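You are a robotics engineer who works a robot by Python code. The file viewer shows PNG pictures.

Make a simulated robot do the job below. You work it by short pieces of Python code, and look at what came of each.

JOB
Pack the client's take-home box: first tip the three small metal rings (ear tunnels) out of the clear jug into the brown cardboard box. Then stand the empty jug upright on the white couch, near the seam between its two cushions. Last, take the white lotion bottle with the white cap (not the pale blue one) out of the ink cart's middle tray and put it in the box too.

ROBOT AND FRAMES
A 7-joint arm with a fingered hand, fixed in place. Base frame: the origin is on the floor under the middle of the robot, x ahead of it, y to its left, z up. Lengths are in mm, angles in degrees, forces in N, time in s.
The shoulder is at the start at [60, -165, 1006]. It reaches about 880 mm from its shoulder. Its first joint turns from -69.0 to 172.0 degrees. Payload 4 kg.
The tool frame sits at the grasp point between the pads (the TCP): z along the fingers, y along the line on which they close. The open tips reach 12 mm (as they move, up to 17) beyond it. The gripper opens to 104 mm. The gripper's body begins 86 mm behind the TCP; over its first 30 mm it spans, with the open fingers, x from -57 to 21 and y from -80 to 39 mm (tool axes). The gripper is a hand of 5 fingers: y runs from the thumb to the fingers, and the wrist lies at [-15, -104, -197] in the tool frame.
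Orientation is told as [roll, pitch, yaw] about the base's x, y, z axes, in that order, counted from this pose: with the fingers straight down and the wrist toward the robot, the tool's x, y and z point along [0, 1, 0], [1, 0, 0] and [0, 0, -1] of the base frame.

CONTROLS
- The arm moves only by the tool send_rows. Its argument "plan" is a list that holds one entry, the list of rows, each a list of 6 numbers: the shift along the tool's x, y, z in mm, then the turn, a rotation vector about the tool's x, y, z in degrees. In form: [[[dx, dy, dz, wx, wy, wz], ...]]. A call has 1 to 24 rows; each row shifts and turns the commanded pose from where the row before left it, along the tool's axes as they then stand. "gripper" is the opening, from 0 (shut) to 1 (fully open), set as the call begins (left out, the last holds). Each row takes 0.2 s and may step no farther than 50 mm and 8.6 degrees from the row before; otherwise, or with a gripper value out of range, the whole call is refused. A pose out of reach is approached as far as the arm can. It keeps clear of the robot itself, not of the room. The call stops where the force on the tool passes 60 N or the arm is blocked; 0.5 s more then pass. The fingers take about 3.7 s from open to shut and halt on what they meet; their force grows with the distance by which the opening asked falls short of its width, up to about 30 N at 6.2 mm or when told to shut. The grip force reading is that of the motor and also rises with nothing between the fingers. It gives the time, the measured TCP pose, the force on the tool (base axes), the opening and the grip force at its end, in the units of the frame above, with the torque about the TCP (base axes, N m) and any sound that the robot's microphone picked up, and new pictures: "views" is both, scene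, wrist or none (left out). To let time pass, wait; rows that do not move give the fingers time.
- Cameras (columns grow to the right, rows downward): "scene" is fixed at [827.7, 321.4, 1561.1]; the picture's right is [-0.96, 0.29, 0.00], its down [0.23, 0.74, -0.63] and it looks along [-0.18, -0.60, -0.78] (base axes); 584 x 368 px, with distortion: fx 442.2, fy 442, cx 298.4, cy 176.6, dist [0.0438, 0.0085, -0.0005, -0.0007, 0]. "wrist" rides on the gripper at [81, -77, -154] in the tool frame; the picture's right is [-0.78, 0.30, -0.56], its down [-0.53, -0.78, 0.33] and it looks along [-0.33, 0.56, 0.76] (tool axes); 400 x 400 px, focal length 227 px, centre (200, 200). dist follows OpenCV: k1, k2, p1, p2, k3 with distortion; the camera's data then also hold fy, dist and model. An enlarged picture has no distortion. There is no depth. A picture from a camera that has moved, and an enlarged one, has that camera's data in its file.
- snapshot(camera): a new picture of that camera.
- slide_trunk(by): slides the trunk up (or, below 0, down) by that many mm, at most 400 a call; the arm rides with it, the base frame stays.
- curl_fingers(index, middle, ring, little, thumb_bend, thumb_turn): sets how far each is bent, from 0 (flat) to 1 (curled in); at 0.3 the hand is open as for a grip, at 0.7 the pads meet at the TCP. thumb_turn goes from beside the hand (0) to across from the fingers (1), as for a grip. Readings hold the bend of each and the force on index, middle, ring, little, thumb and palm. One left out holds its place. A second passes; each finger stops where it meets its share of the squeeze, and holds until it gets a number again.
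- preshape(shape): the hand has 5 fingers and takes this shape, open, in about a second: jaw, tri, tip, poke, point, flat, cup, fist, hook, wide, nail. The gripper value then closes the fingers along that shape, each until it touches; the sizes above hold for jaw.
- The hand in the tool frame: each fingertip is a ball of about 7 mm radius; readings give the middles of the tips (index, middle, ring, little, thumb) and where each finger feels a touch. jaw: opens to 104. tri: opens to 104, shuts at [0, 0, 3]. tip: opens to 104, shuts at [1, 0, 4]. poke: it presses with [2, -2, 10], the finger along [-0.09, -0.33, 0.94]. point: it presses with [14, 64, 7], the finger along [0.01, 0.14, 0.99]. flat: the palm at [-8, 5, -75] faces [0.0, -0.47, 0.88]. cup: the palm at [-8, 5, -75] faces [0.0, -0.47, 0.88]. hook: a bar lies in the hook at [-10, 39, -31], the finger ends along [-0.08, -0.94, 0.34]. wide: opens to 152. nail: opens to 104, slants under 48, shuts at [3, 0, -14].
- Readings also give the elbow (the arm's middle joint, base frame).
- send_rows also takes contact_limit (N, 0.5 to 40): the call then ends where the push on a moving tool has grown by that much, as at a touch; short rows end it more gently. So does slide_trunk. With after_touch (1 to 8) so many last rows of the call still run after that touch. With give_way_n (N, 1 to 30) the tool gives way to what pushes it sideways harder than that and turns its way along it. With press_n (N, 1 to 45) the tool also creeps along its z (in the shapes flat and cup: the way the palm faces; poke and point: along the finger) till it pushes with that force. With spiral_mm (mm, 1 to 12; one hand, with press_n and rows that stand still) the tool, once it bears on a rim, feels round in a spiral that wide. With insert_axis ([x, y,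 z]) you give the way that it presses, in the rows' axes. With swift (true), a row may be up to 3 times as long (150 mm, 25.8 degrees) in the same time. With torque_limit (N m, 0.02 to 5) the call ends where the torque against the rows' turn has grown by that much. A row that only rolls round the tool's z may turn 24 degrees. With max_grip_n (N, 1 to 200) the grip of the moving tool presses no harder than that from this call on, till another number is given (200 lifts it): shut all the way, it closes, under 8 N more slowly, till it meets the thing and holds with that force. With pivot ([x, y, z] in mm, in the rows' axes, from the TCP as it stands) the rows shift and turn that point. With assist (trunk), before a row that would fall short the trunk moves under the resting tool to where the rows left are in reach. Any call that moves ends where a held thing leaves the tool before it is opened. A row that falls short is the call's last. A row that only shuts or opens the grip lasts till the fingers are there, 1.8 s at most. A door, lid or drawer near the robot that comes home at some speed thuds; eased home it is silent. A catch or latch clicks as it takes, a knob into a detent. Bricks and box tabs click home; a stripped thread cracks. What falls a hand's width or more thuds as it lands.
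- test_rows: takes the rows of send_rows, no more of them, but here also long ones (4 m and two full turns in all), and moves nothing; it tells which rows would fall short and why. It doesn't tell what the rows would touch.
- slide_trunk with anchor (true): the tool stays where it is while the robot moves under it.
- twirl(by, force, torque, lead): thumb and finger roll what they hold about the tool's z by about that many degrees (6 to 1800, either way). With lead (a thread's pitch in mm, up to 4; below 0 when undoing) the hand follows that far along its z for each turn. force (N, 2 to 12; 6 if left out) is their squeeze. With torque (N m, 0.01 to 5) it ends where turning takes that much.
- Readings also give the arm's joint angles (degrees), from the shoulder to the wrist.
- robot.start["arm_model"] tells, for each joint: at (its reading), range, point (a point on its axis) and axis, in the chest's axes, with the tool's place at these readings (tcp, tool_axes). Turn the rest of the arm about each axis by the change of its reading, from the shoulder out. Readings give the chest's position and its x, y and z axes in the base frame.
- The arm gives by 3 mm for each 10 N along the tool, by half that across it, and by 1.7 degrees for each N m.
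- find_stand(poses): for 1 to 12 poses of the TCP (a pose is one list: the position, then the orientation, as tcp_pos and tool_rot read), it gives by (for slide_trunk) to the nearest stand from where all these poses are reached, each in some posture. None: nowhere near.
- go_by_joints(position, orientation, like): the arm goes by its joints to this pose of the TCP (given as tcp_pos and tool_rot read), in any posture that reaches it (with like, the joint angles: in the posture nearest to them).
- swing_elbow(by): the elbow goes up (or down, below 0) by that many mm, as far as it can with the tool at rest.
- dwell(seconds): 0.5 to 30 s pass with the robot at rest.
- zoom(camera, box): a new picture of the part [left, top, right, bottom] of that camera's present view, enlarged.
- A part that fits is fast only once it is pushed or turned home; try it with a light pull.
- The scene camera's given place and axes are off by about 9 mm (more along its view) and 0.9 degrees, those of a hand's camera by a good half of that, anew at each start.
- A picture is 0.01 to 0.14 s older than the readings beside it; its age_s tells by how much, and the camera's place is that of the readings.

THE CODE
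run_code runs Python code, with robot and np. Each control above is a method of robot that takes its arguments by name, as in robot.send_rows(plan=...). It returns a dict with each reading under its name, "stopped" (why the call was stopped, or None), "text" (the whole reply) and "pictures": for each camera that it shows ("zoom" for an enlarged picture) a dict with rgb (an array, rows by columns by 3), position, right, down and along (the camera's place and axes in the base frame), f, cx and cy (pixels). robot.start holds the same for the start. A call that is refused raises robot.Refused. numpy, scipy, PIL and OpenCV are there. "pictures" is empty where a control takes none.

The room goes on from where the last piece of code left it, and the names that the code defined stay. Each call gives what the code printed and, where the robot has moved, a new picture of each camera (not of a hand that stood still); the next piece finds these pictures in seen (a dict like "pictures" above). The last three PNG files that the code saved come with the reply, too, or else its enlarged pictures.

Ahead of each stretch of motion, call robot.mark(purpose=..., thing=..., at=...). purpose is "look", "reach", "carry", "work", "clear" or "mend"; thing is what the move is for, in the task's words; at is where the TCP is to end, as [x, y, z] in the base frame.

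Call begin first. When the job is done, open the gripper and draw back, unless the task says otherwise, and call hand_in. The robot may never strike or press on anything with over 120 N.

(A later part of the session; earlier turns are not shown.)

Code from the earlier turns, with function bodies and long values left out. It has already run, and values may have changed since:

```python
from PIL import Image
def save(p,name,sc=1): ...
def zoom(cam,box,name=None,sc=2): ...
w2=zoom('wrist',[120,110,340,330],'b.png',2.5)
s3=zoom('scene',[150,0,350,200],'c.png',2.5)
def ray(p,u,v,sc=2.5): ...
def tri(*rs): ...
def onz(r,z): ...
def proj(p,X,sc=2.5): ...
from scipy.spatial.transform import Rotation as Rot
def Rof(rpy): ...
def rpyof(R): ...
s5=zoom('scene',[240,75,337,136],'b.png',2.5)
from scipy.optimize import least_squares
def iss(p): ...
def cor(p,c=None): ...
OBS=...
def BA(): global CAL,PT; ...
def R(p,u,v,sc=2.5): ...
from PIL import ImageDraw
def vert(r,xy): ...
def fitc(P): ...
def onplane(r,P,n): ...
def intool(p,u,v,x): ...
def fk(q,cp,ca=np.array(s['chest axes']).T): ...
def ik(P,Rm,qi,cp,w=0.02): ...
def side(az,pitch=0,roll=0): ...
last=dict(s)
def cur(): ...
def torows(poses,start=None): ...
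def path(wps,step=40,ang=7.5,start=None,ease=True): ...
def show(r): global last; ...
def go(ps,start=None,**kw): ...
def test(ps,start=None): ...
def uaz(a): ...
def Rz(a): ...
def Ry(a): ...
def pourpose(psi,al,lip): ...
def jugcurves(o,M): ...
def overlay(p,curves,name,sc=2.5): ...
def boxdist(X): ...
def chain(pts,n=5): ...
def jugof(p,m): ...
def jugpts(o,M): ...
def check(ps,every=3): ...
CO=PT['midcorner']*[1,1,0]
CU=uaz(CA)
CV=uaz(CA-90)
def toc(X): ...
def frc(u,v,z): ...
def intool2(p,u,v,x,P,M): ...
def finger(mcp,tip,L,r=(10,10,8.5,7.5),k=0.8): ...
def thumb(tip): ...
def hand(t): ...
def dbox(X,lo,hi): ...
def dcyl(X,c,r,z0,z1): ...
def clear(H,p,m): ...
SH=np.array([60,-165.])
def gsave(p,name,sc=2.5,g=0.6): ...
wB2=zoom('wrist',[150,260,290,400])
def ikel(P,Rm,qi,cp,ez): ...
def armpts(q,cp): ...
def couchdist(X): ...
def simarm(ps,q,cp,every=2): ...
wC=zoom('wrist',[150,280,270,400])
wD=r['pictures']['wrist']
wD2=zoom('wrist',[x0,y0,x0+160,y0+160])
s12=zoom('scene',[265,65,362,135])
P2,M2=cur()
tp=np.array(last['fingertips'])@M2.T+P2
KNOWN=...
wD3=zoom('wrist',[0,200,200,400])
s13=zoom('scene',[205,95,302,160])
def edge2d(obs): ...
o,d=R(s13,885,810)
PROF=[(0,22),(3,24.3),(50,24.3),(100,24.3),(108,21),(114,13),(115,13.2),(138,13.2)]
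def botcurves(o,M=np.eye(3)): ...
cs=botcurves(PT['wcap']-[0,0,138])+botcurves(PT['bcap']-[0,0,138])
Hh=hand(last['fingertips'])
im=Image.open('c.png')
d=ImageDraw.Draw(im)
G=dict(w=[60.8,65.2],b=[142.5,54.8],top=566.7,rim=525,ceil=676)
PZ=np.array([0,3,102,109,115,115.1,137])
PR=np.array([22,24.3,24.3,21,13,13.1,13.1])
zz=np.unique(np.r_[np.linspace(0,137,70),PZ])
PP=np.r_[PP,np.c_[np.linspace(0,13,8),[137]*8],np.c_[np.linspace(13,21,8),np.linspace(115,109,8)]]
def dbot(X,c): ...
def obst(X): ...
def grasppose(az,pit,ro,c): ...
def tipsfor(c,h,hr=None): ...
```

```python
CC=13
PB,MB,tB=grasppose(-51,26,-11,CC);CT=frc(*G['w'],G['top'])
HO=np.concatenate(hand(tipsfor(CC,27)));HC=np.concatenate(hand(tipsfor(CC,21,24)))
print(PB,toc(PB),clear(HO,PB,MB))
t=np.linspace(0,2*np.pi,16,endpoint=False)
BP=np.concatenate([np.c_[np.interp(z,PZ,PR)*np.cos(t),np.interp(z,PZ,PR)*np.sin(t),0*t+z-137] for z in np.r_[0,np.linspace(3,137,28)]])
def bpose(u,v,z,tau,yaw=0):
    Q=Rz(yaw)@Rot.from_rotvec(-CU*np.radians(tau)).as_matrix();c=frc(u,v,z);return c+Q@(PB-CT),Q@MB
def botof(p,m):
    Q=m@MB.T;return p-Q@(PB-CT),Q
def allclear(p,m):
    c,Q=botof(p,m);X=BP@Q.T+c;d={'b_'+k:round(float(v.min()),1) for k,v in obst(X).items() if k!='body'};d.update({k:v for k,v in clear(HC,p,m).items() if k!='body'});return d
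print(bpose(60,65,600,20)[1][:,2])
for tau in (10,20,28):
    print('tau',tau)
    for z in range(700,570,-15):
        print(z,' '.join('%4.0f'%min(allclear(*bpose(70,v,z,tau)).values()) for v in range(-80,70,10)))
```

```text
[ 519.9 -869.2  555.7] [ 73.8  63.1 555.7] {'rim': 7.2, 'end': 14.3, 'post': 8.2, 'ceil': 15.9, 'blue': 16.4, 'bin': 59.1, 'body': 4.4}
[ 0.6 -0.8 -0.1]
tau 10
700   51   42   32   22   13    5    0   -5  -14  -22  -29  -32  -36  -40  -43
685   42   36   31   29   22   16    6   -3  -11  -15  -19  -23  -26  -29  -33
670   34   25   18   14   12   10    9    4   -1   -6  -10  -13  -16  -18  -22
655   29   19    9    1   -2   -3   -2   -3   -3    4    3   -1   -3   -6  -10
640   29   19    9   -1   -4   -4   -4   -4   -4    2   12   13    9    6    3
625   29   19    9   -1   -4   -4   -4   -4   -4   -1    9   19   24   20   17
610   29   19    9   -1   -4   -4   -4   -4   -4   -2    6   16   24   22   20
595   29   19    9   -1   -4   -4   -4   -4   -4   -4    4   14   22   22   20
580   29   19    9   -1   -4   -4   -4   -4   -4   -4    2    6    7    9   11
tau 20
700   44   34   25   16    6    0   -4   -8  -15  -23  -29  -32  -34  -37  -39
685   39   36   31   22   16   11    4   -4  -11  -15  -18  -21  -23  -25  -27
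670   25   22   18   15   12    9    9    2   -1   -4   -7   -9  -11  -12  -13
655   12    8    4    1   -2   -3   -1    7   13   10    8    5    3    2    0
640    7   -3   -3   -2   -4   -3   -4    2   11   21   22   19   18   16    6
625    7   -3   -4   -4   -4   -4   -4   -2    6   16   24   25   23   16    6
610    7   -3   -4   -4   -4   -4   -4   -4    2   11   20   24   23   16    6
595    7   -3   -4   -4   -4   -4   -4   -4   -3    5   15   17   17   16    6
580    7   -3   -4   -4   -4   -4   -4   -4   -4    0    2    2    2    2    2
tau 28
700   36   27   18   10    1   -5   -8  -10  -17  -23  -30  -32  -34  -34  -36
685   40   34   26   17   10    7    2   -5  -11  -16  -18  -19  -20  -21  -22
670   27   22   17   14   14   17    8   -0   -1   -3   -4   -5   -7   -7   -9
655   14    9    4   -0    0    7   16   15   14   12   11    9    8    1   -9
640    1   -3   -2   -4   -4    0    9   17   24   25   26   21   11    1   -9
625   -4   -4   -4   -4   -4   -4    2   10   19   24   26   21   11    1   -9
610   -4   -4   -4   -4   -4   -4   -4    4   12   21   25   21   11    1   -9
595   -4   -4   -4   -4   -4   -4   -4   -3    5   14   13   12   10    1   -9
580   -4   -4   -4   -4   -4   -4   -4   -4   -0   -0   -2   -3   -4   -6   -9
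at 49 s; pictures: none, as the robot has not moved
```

```python
robot.mark(purpose='reach',thing='white lotion bottle',at=[float(x) for x in PB])
r=robot.curl_fingers(index=0.45,middle=0.45,ring=0.45,little=0.46,thumb_bend=0.645);show(r)
r=robot.slide_trunk(by=-40,anchor=True);show(r)
HO=np.concatenate(hand(last['fingertips']))
ps=path([(PB-MB[:,2]*45+[0,0,2],MB)],step=18,ang=3)
ps2=[(PB-MB[:,2]*d,MB) for d in (35,25,15,7,0)]
for p,m in ps+ps2: print(toc(p),clear(HO,p,m))
test(ps+ps2);simarm(ps+ps2,np.array(last['joint angles']),np.array(last['chest position']))
```

```text
stopped : None
time_s : 50.0
tcp_pos : [448.0, -797.6, 601.1]
tool_rot : [63.3, -18.1, -136.1]
ft_force : [0.3, 0.2, 0.0]
mean force : [-0.1, 0.0, -0.07]
moment : [0.0, 0.02, -0.01]
gripper_width : 40.5
finger_force : 0.0
shape : fingers
bend : [0.45, 0.45, 0.45, 0.45, 0.64, 1.0]
finger forces : [0.0, 0.1, 0.0, 0.0, 0.0, 0.0]
fingertips : [[5.7, 39.2, 4.5], [-11.0, 40.6, 4.0], [-27.1, 40.9, 0.0], [-41.5, 41.1, -12.0], [0.6, -15.9, 3.0]]
joint angles : [87.4, 14.3, 105.1, 74.7, -85.3, 6.0, 53.6]
elbow : [383.3, -269.6, 723.9]
trunk travel left (down, up) : [-239.0, 671.0]
chest position : [2.7, -2.8, 743.3]
stopped : None
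time_s : 51.2
tcp_pos : [447.4, -797.4, 601.4]
tool_rot : [63.3, -18.1, -136.1]
ft_force : [-1.4, -0.4, -0.4]
moment : [0.03, 0.0, 0.02]
gripper_width : 40.8
finger_force : 0.0
shape : fingers
bend : [0.45, 0.45, 0.45, 0.46, 0.64, 1.0]
finger forces : [0.0, 0.1, 0.0, 0.1, 0.0, 0.0]
fingertips : [[5.7, 39.2, 4.5], [-11.0, 40.6, 4.0], [-27.1, 40.9, 0.0], [-43.1, 41.2, -12.5], [0.6, -15.9, 3.0]]
joint angles : [90.6, 13.5, 101.8, 76.6, -90.2, 2.8, 56.3]
elbow : [386.5, -262.4, 708.7]
trunk travel left (down, up) : [-199.0, 711.0]
chest position : [1.8, -2.4, 706.2]
[ 79.7 -25.6 596.3] {'rim': 59.8, 'end': 69.5, 'post': 52.4, 'ceil': 58.1, 'blue': 72.3, 'bin': 147.9, 'body': 75.0}
[ 80.   -7.8 589.4] {'rim': 46.9, 'end': 54.5, 'post': 40.3, 'ceil': 55.3, 'blue': 56.3, 'bin': 130.1, 'body': 57.7}
[ 80.3  10.1 582.6] {'rim': 32.1, 'end': 42.2, 'post': 30.1, 'ceil': 53.6, 'blue': 42.0, 'bin': 112.3, 'body': 41.4}
[ 80.5  23.2 577.5] {'rim': 20.8, 'end': 33.2, 'post': 21.4, 'ceil': 52.9, 'blue': 32.3, 'bin': 99.1, 'body': 28.6}
[ 79.   32.1 571.1] {'rim': 13.6, 'end': 26.5, 'post': 16.2, 'ceil': 46.9, 'blue': 26.3, 'bin': 90.2, 'body': 19.3}
[ 77.5  41.  566.7] {'rim': 9.5, 'end': 22.7, 'post': 13.5, 'ceil': 38.0, 'blue': 21.1, 'bin': 81.3, 'body': 12.1}
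[ 76.   49.8 562.3] {'rim': 8.2, 'end': 19.2, 'post': 11.0, 'ceil': 29.2, 'blue': 17.7, 'bin': 72.5, 'body': 6.6}
[ 74.9  56.9 558.8] {'rim': 7.4, 'end': 16.7, 'post': 9.1, 'ceil': 22.1, 'blue': 15.7, 'bin': 65.4, 'body': 4.5}
[ 73.8  63.1 555.7] {'rim': 6.6, 'end': 14.8, 'post': 7.5, 'ceil': 15.9, 'blue': 14.1, 'bin': 59.2, 'body': 4.9}
9 every row is in reach
fingertips at the last pose, as now bent (base frame): [[498.0, -899.0, 566.0], [490.0, -896.0, 551.0], [481.0, -889.0, 538.0], [467.0, -878.0, 530.0], [535.0, -859.0, 554.0]]
0 [ 457.4 -806.   596.3] [ 97.8  18.6 111.3  71.1 -82.9  10.4  39.1] err 0.0 elb [ 375.5 -289.3  741.7] wr [ 418.  -590.   638.9] box 76 couch 84
2 [ 484.4 -829.2  582.6] [103.6  28.1 124.3  58.3 -75.   18.6  19.4] err 0.0 elb [ 347.7 -338.   763.6] wr [ 442.  -615.8  634.5] box 87 couch 137
4 [ 500.1 -844.8  571.1] [102.8  34.2 132.3  48.2 -71.   23.    9.1] err 0.0 elb [ 330.3 -366.5  753.2] wr [ 456.4 -632.5  626.4] box 78 couch 156
6 [ 511.4 -858.8  562.3] [ 99.1  39.3 139.6  37.5 -67.4  26.9  -0.2] err 0.0 elb [ 315.5 -388.3  731.3] wr [ 467.7 -646.5  617.6] box 70 couch 167
8 [ 519.9 -869.2  555.7] [ 93.4  43.5 147.   26.  -62.6  30.4  -9.6] err 0.0 elb [ 301.1 -404.8  703.5] wr [ 476.2 -657.   611.1] box 63 couch 176
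at 51 s; pictures: scene, wrist
```

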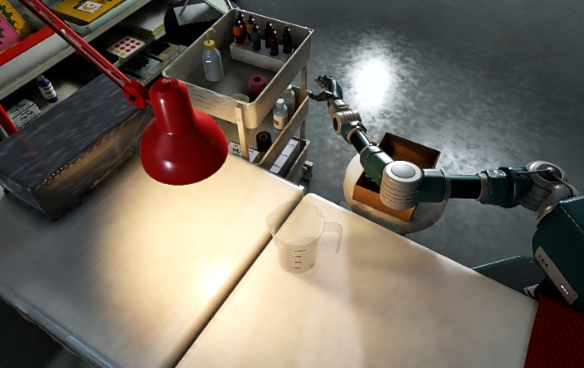

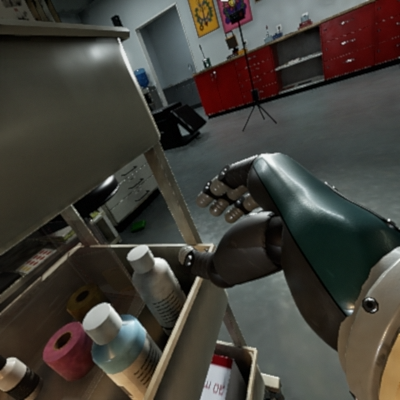

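```python
r=go(ps,views='both');print(ps[-1][0],rpyof(MB))
wE=zoom('wrist',[90,150,250,310]);overlay(wE,botcurves(CT-[0,0,138]),'a.png')
s14=zoom('scene',[255,65,352,135]);gsave(s14,'b.png')
```

```text
stopped : None
time_s : 52.4
tcp_pos : [493.5, -836.7, 578.2]
tool_rot : [63.5, -9.8, -136.2]
ft_force : [-0.5, -0.4, -0.2]
moment : [0.0, 0.0, 0.03]
gripper_width : 40.8
finger_force : 0.1
shape : fingers
bend : [0.45, 0.45, 0.45, 0.46, 0.64, 1.0]
finger forces : [0.0, 0.1, 0.0, 0.0, 0.1, 0.1]
fingertips : [[5.7, 39.2, 4.5], [-11.0, 40.6, 4.0], [-27.1, 40.9, 0.0], [-43.1, 41.2, -12.5], [0.6, -15.9, 3.0]]
joint angles : [104.5, 29.9, 127.0, 55.1, -71.4, 20.0, 14.0]
elbow : [340.0, -348.0, 763.6]
joints allow a turn about the tool's z of : [80.0, -10.0]
trunk travel left (down, up) : [-199.0, 711.0]
chest position : [2.1, -2.1, 704.0]
[ 494.4 -837.8  577.5] [  63.6   -9.9 -136.1]
None (400, 400, 3) 567.4 275.0 125.0
None (372, 584, 3) 2358.8 264.7 593.8
at 52 s; pictures: scene, wrist, a.png, b.png
```

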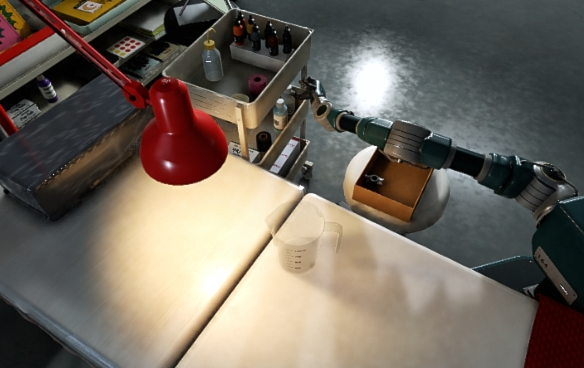

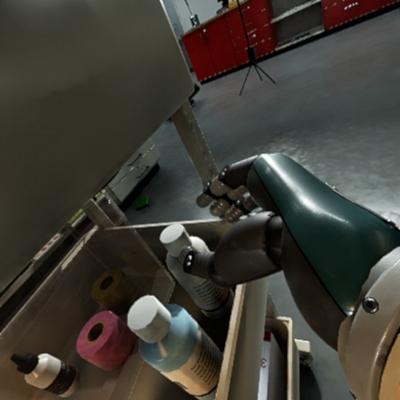

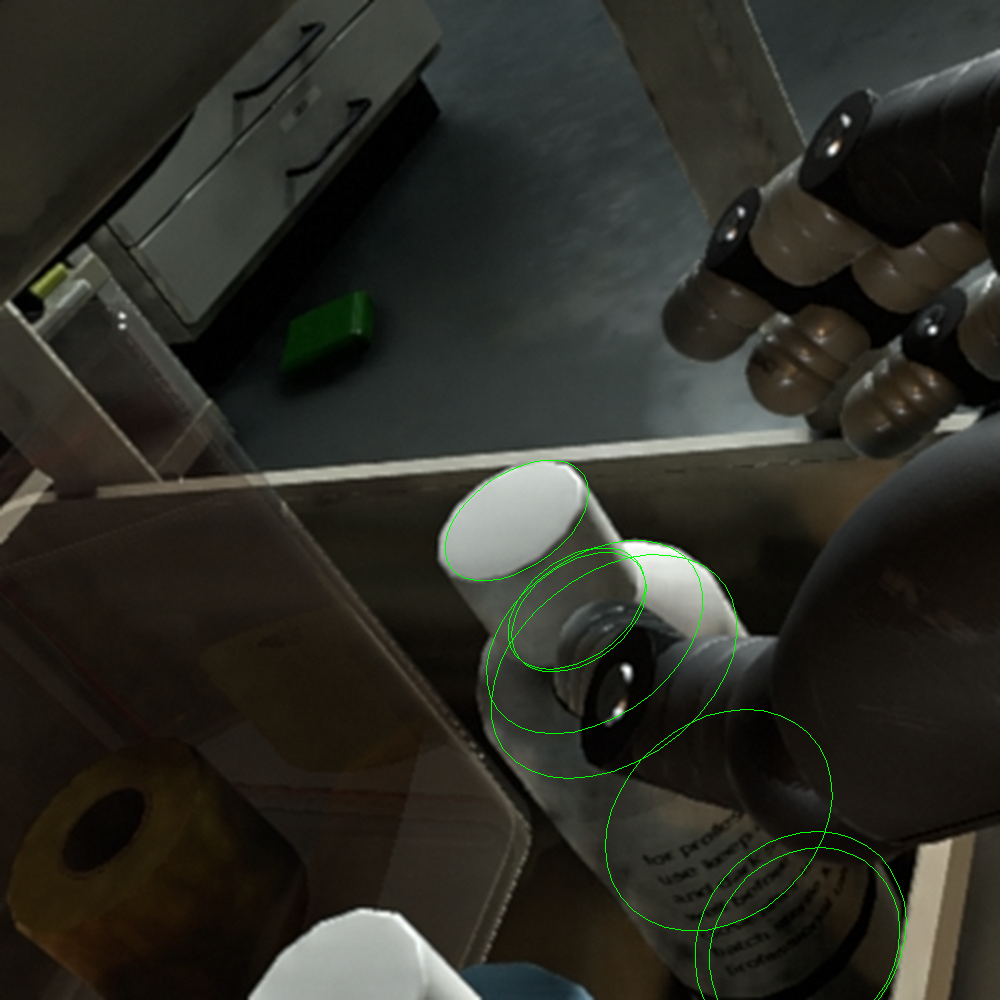

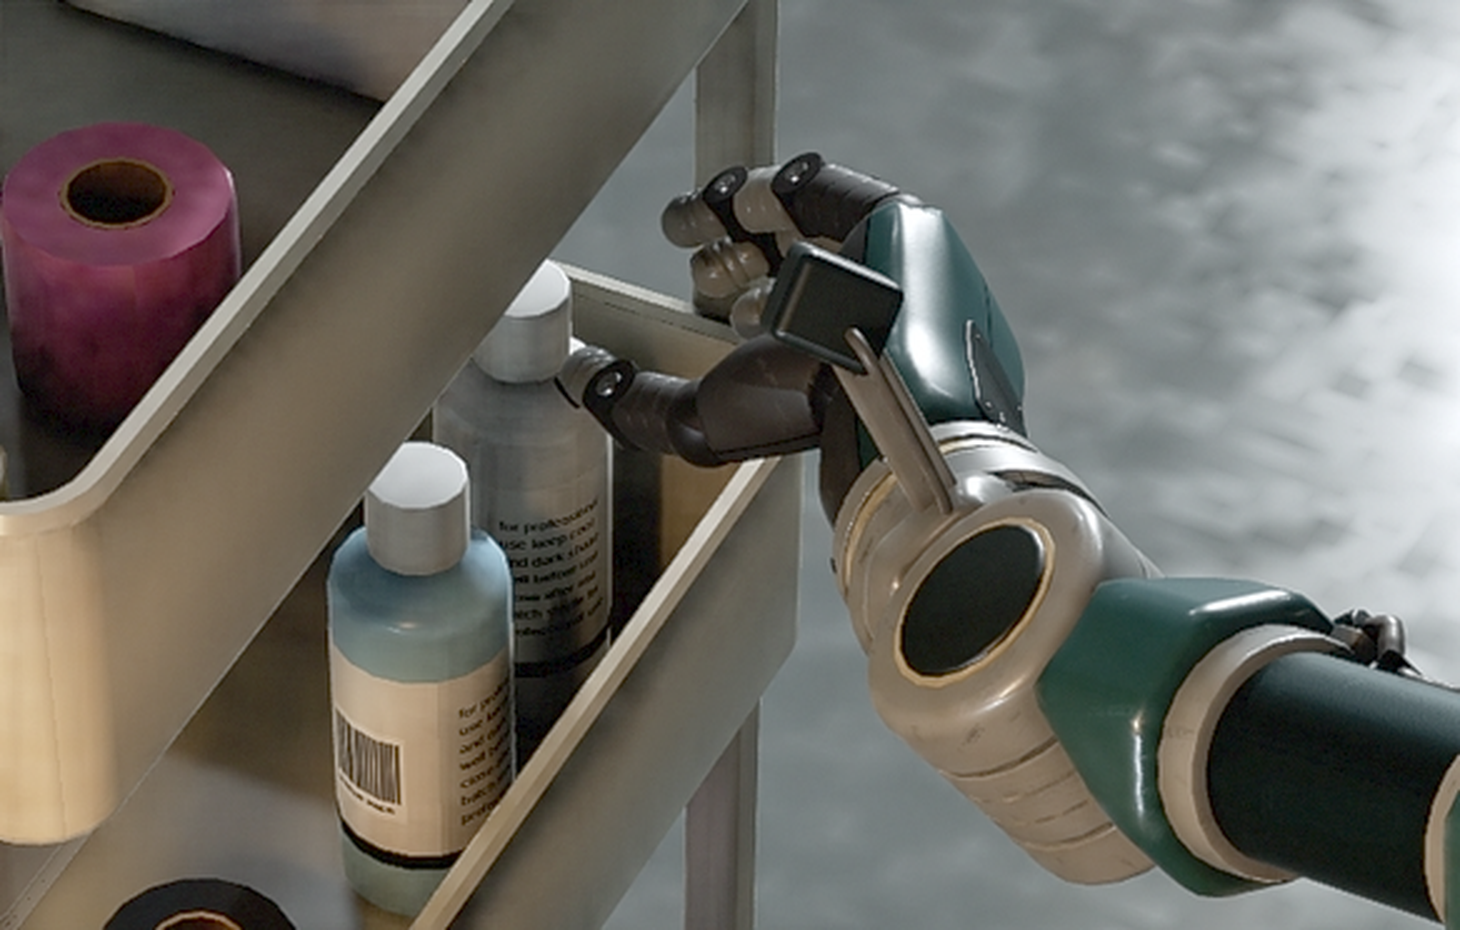

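```python
PB2=PB+CV*0.8+CU*0.3
r=go([(PB2-MB[:,2]*d,MB) for d in (36,26,16,8,3,0)],contact_limit=4,views='both');print(PB2)
wE=zoom('wrist',[130,170,250,290]);overlay(wE,botcurves(CT-[0,0,138]),'a.png')
s14=zoom('scene',[255,65,352,135]);gsave(s14,'b.png')
P3,M3=cur();print([toc(x) for x in np.array(last['fingertips'])@M3.T+P3],clear(HO,P3,M3))
```

```text
stopped : None
time_s : 55.6
tcp_pos : [522.8, -869.9, 555.3]
tool_rot : [63.5, -9.9, -136.2]
ft_force : [0.4, -0.5, -0.2]
moment : [0.0, 0.03, 0.04]
gripper_width : 40.8
finger_force : 0.0
shape : fingers
bend : [0.45, 0.45, 0.45, 0.46, 0.64, 1.0]
finger forces : [0.1, 0.0, 0.0, 0.0, 0.0, 0.0]
fingertips : [[5.7, 39.2, 4.5], [-11.0, 40.6, 4.0], [-27.1, 40.9, 0.0], [-43.1, 41.2, -12.5], [0.6, -15.9, 3.0]]
joint angles : [94.2, 40.6, 138.7, 29.3, -55.2, 28.3, -9.2]
elbow : [311.4, -397.9, 706.5]
joints allow a turn about the tool's z of : [20.0, -120.0]
trunk travel left (down, up) : [-199.0, 711.0]
chest position : [2.1, -2.1, 704.0]
[ 520.7 -869.5  555.7]
None (400, 400, 3) 756.6 233.3 100.0
None (372, 584, 3) 2358.8 264.7 593.8
[array([ 36.8,  69.2, 565.1]), array([ 33.5,  61. , 550.8]), array([ 31.9,  50.1, 538.4]), array([ 31.6,  31.7, 529.9]), array([ 90.5,  70. , 551.8])] {'rim': 7.4, 'end': 16.2, 'post': 8.9, 'ceil': 12.9, 'blue': 11.6, 'bin': 56.5, 'body': 2.9}
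at 56 s; pictures: scene, wrist, a.png, b.png
```

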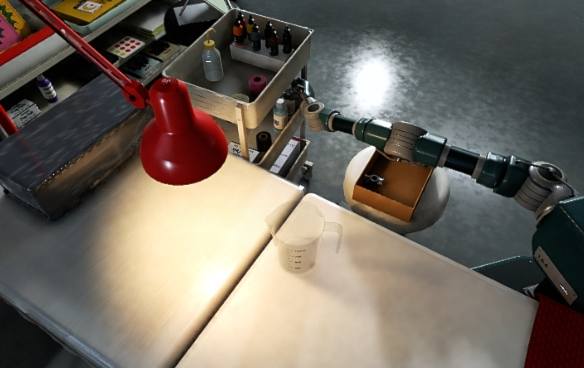

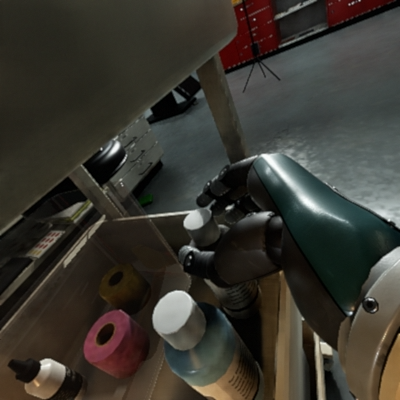

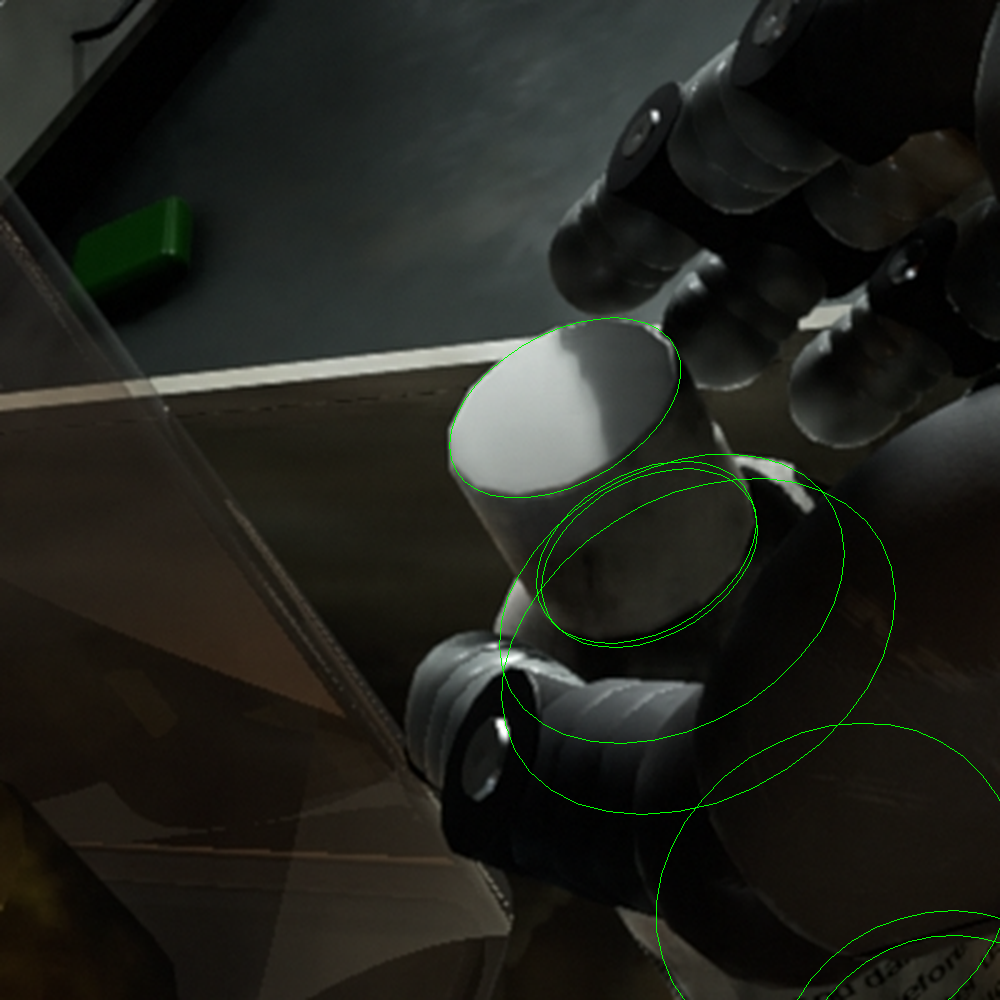

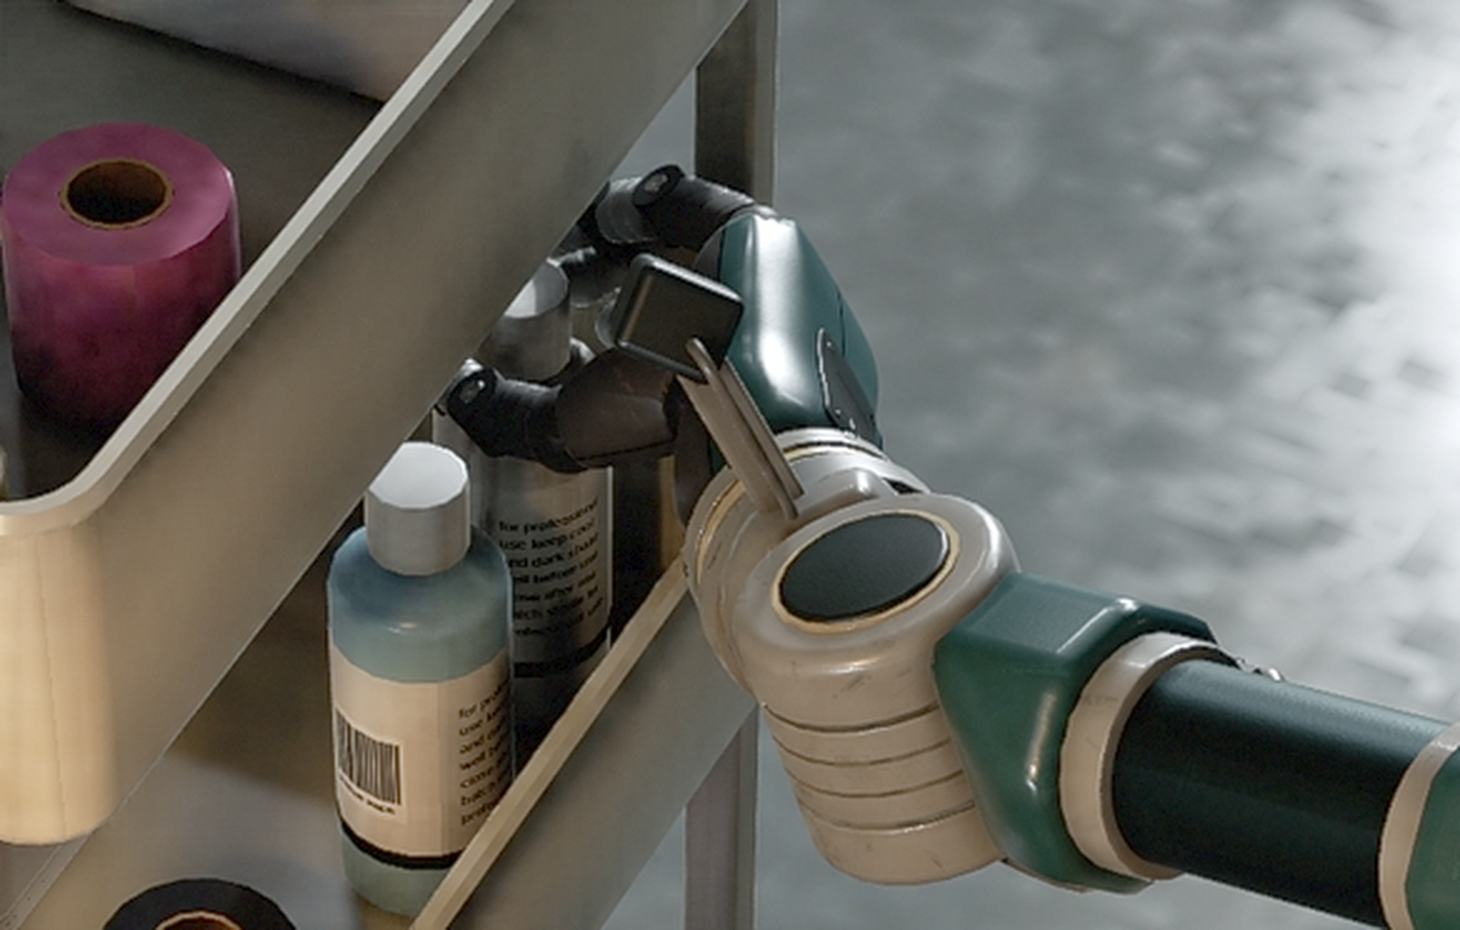

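```python
r=robot.curl_fingers(index=0.6,middle=0.62,ring=0.56,thumb_bend=0.82);show(r)
wE=zoom('wrist',[130,170,250,290]);overlay(wE,botcurves(CT-[0,0,138]),'a.png')
wF=zoom('wrist',[120,160,290,330]);gsave(wF,'b.png',g=0.5)
P3,M3=cur();print([toc(x) for x in np.array(last['fingertips'])@M3.T+P3]);print([toc(M3@x+P3) for x in last.get('touch',[]) if x])
```

```text
stopped : None
time_s : 56.7
tcp_pos : [522.1, -871.0, 554.7]
tool_rot : [63.5, -9.9, -136.2]
ft_force : [-0.6, 0.6, 0.5]
mean force : [-0.17, 0.05, 0.05]
moment : [0.01, 0.02, 0.0]
gripper_width : 21.0
finger_force : 23.0
shape : fingers
bend : [0.47, 0.51, 0.56, 0.46, 0.76, 0.99]
finger forces : [12.6, 8.0, 2.4, 0.0, 22.7, 0.0]
fingertips : [[6.2, 35.5, 4.5], [-11.2, 29.3, 6.8], [-28.2, 26.0, 1.2], [-43.1, 41.2, -12.5], [8.5, 0.3, 0.2]]
touch : [[6.7, 33.1, 2.7], [-9.0, 25.5, 7.1], [-29.1, 22.6, 6.2], None, [6.1, 5.2, -0.1]]
joint angles : [94.2, 40.6, 138.7, 29.3, -55.2, 28.3, -9.2]
elbow : [311.4, -397.9, 706.5]
trunk travel left (down, up) : [-199.0, 711.0]
chest position : [2.2, -2.4, 703.9]
None (400, 400, 3) 756.6 233.3 100.0
None (400, 400, 3) 534.0 188.2 94.1
[array([ 39.2,  69.9, 564.3]), array([ 42.9,  64.5, 546.9]), array([ 45. ,  52. , 533.8]), array([ 30.3,  31.9, 529.3]), array([ 74.6,  70. , 562.2])]
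[array([ 41.9,  68.8, 565.1]), array([ 46.8,  66.1, 548. ]), array([ 47.4,  56.3, 530.2]), array([ 69.6,  68.2, 561. ])]
at 57 s; pictures: scene, wrist, a.png, b.png
```

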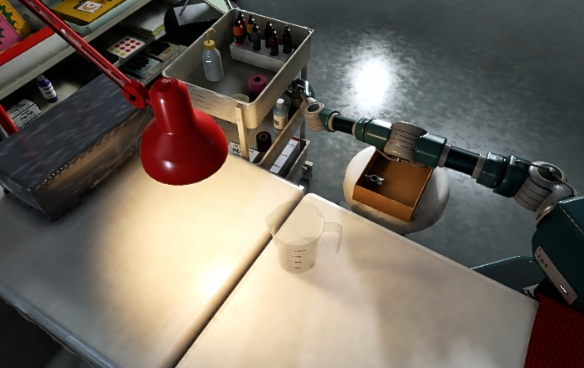

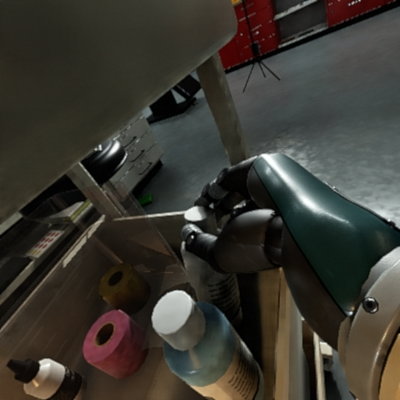

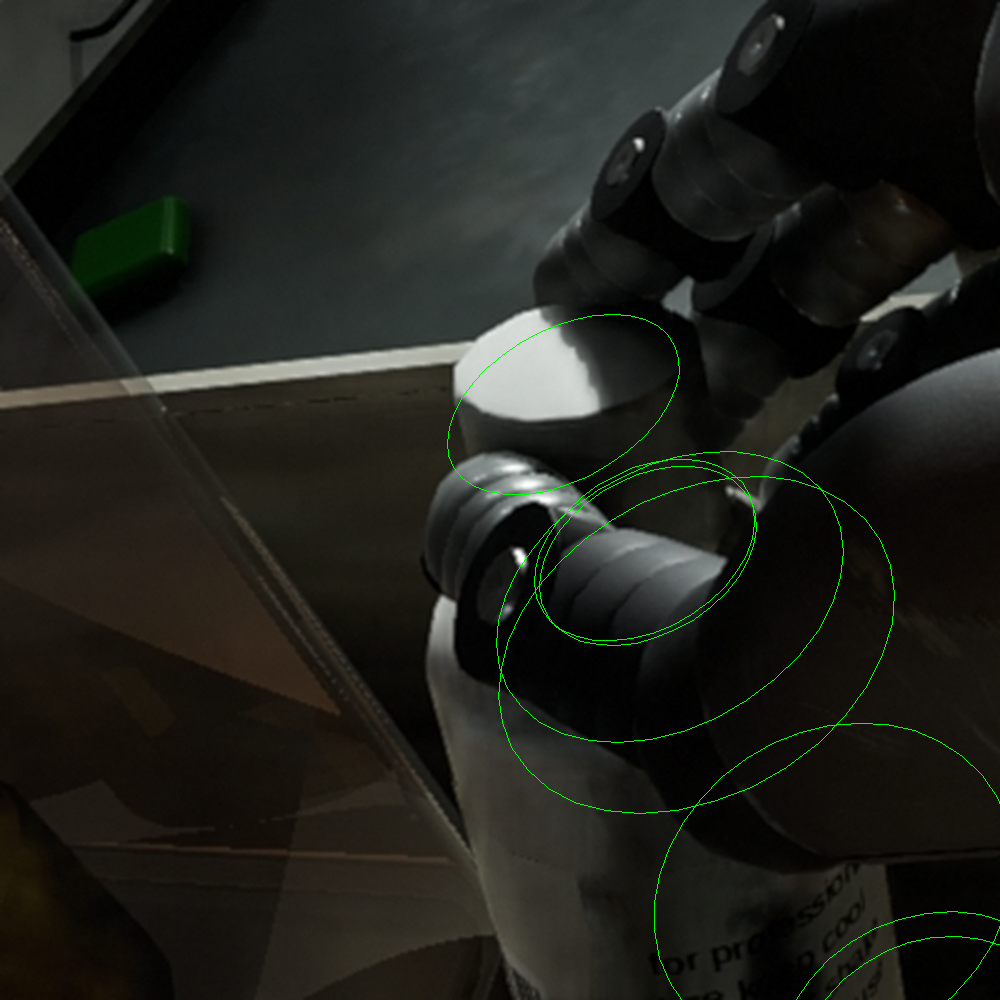

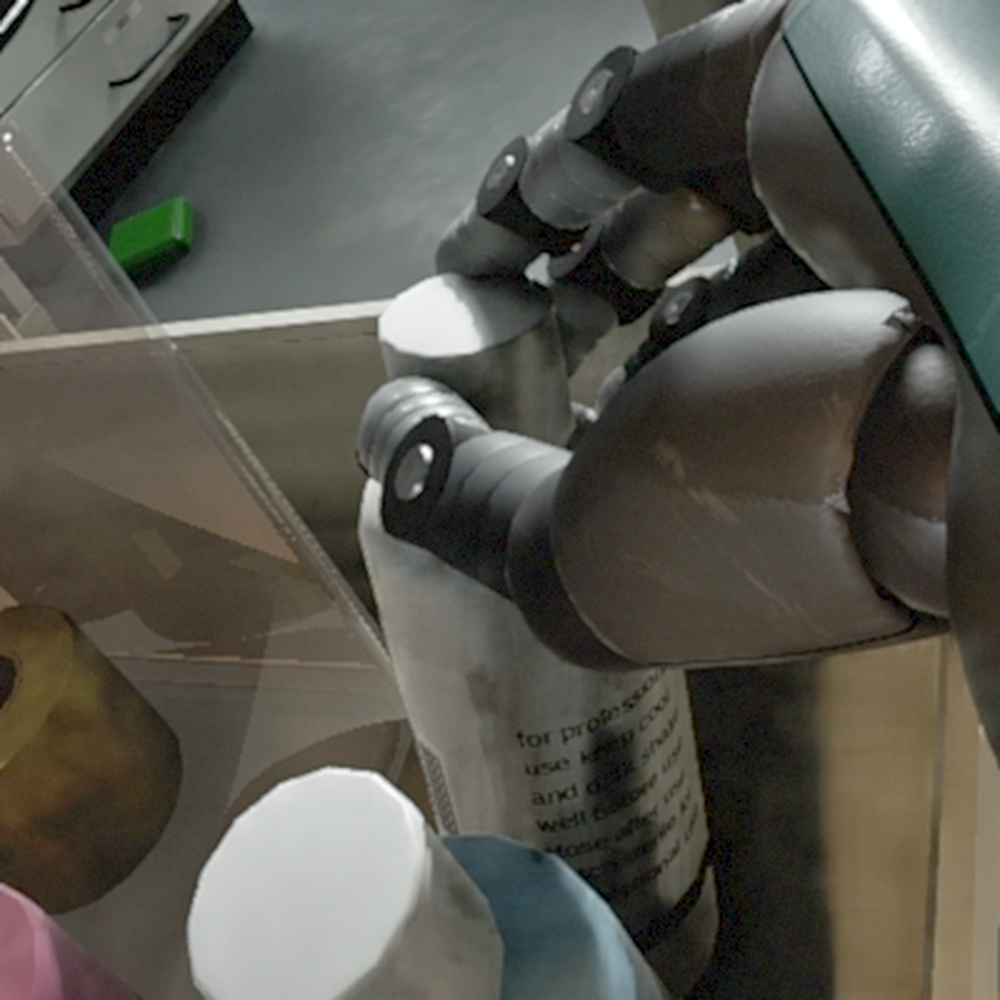

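```python
wG=zoom('wrist',[110,190,320,400]);gsave(wG,'a.png',g=0.5)
im=Image.open('a.png');d=ImageDraw.Draw(im)
for c in botcurves(PT['bcap']-[0,0,138]): d.line([tuple(x) for x in proj(cor(wG),c)],fill='lime')
im.save('a.png')
s15=zoom('scene',[240,75,337,136]);gsave(s15,'b.png',g=0.5)
gsave(s5,'c.png',g=0.5)
```

```text
None (400, 400, 3) 432.3 171.4 19.0
None (372, 584, 3) 2666.5 351.3 614.1
at 57 s; pictures: a.png, b.png, c.png
```

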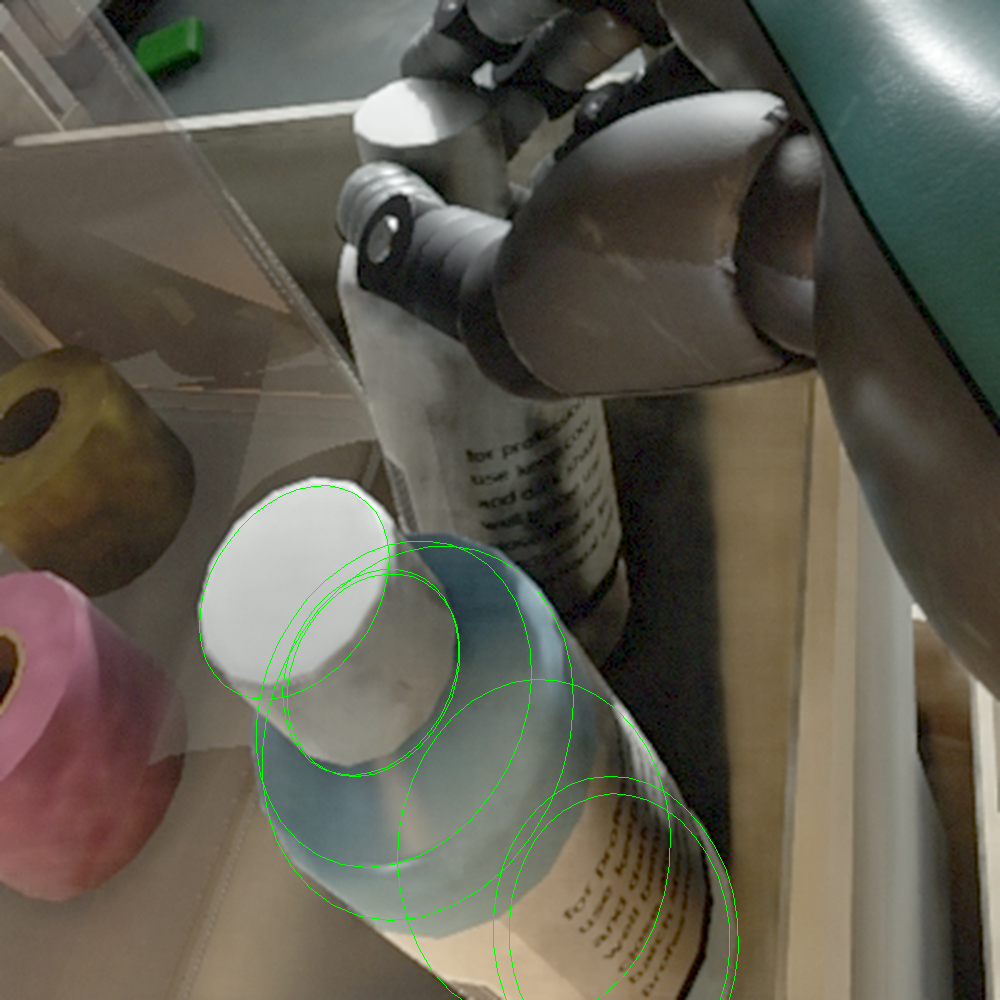

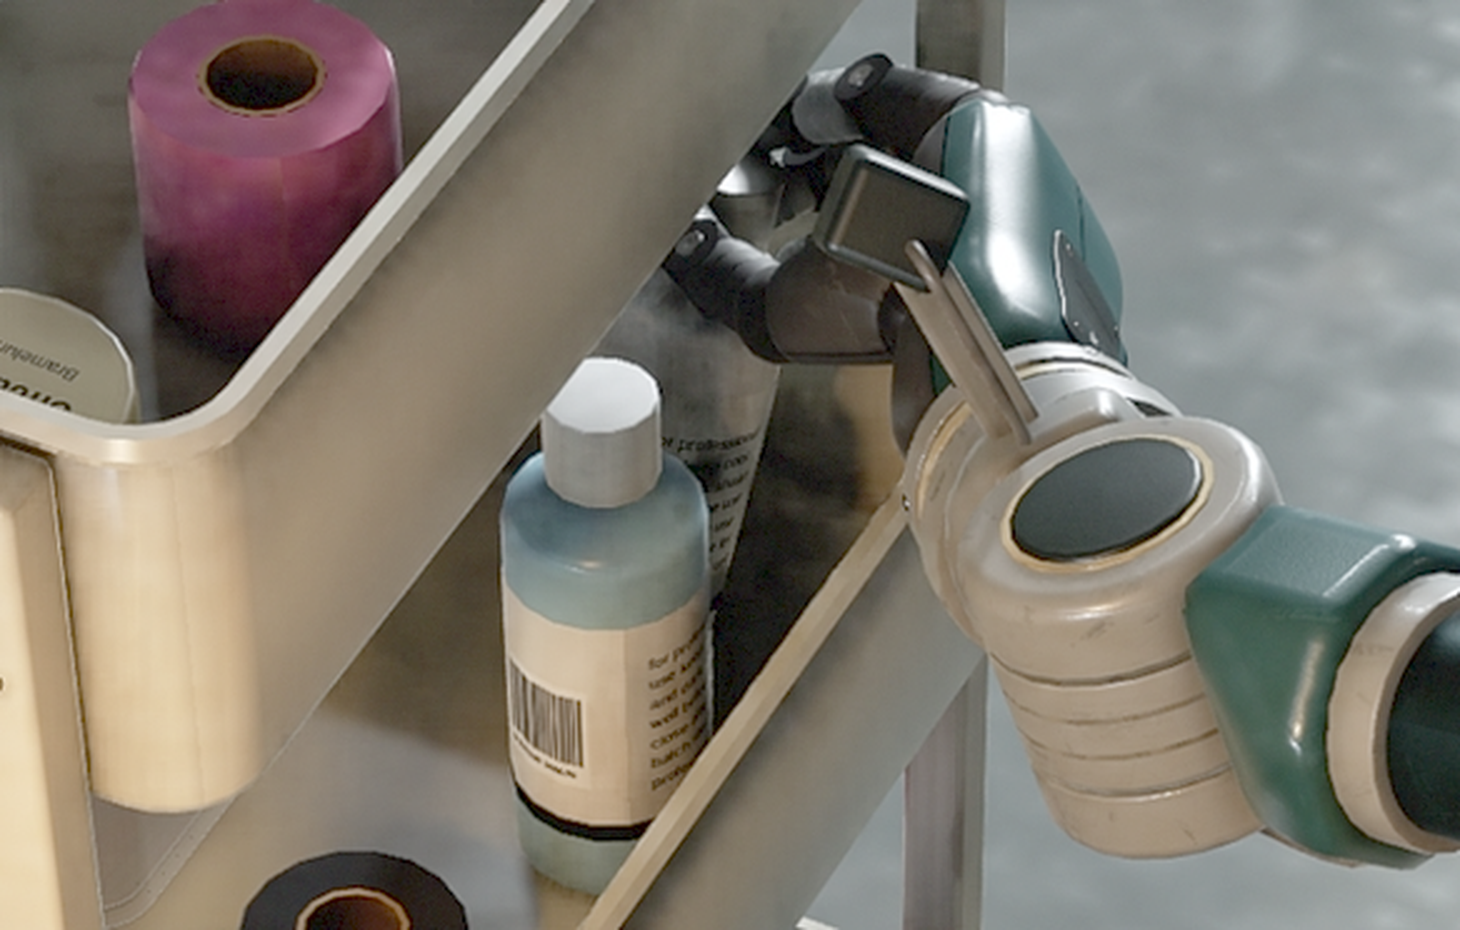

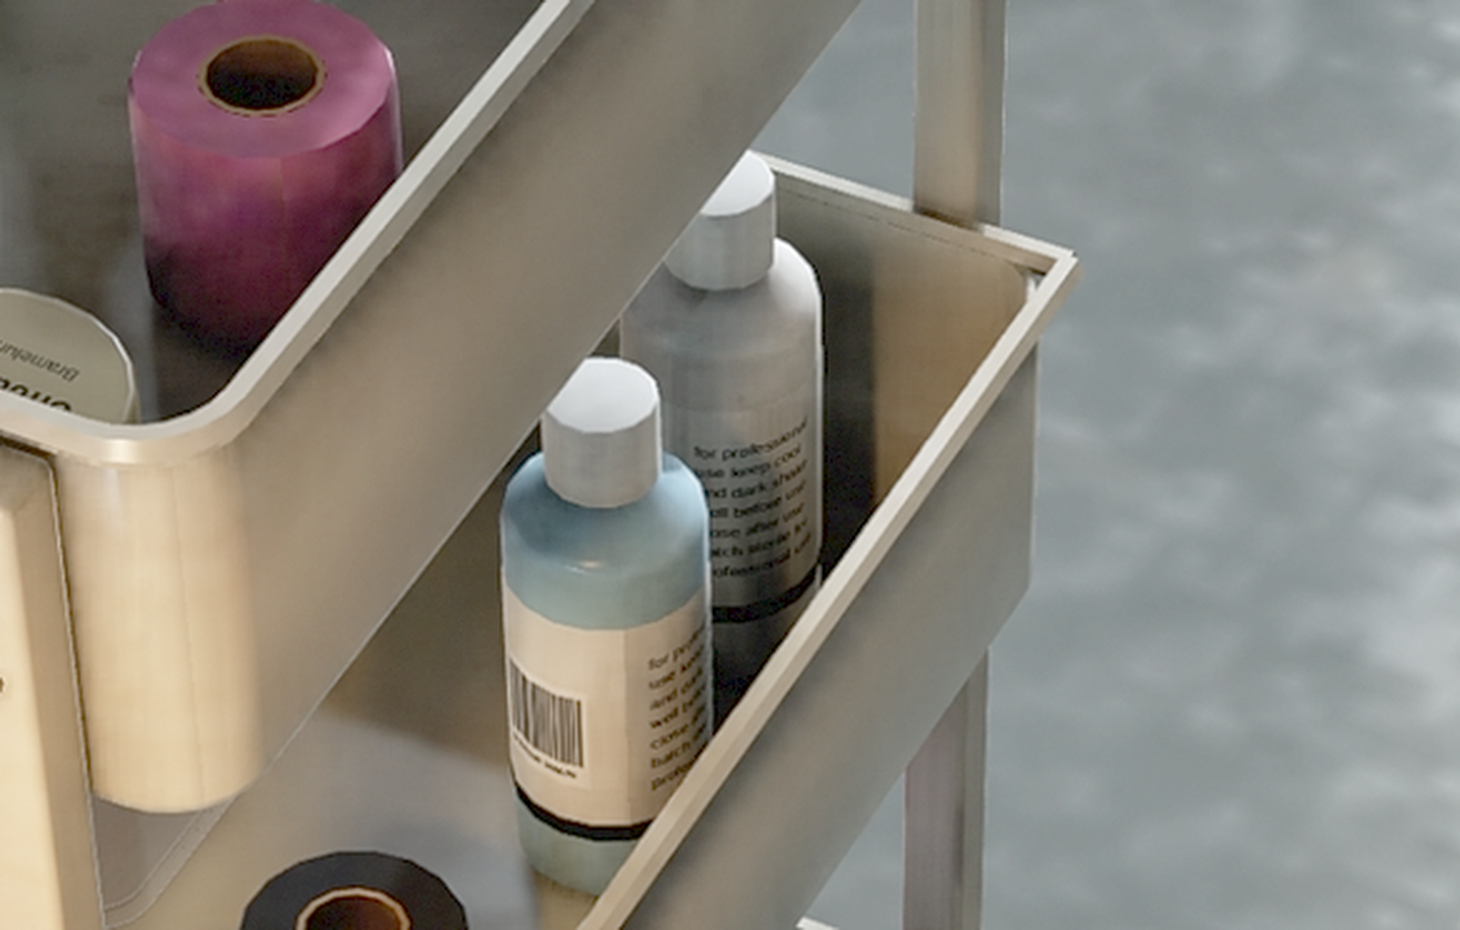

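```python
def fitbot(sil,top,c0,a0=(0,0,1)):
    a0=np.array(a0,float);e1=np.cross(a0,[.3,.9,.1]);e1/=np.linalg.norm(e1);e2=np.cross(a0,e1)
    def un(x):
        a=a0+e1*x[3]+e2*x[4];return x[:3],a/np.linalg.norm(a)
    def f(x):
        c,a=un(x);r=[]
        for p,u,v,rad in sil:
            o,d=R(p,u,v);n=np.cross(a,d);r.append(abs((o-c)@n)/np.linalg.norm(n)-rad)
        for t in top:
            o,d=R(*t);r+=list(np.cross(c-o,d))
        return np.array(r)
    so=least_squares(f,np.r_[c0,0,0]);print(so.fun);return un(so.x)
sil=[(wF,362,530,24.1),(wF,385,640,24.1),(wF,432,810,24.1),(wF,688,672,24.1),(wF,708,850,24.1),(wF,381,340,13),(wF,388,378,13),(wF,557,310,13),(wF,570,400,13),(s15,780,370,24.1),(s15,722,590,24.1)]
a0=np.array([0,0,1])-CU*.3-CV*.1
cB,aB=fitbot(sil,[(wF,466,314)],frc(54,67,568),a0/np.linalg.norm(a0))
print(toc(cB),toc(cB-137*aB),np.degrees(np.arccos(aB[2])))
def alignz(a): 
    k=np.cross([0,0,1],a);return Rot.from_rotvec(k/np.linalg.norm(k)*np.arccos(a[2])).as_matrix()
overlay(wG,botcurves(cB-138*aB,alignz(aB)),'a.png')
X=BP@alignz(aB).T+cB;print(X[:,2].min(),{k:round(float(v.min()),1) for k,v in obst(X).items()})
for x in last['touch']:
    if x: 
        Y=M3@x+P3-cB;print(Y@aB,np.linalg.norm(np.cross(Y,aB)))
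for x in last['fingertips']:
        Y=M3@x+P3-cB;L=alignz(aB).T@Y;print('tip',Y@aB,np.linalg.norm(np.cross(Y,aB)),np.degrees(np.arctan2(L[1],L[0])))
```

```text
[-0.9  0.2  0.2  0.8 -0.2  0.2  0.5  0.3 -0.1 -0.5 -0.1 -0.  -0.   0.1]
[ 57.5  63.4 569. ] [ 86.8  84.4 436.8] 15.275689649663187
431.1115372511331 {'rim': 41.5, 'end': 32.8, 'post': 44.5, 'ceil': 103.6, 'blue': 15.4, 'bin': 27.0, 'body': -19.7}
-1.2152687698834708 16.929115823014282
-18.34680221857035 14.948989348338579
-34.177046837427625 22.051556844335547
-11.025008858021089 10.590782010630104
tip -1.611341181007005 19.93871354259155 -113.87858663132722
tip -18.374022335196962 19.126490169695433 -137.67509758634534
tip -29.53655566079827 25.54296950916495 -171.51012624997085
tip -27.651086839238694 50.416403875159006 -178.38104936601954
tip -11.273947455509363 16.048968157699964 29.60196598357705
at 57 s; pictures: a.png
```

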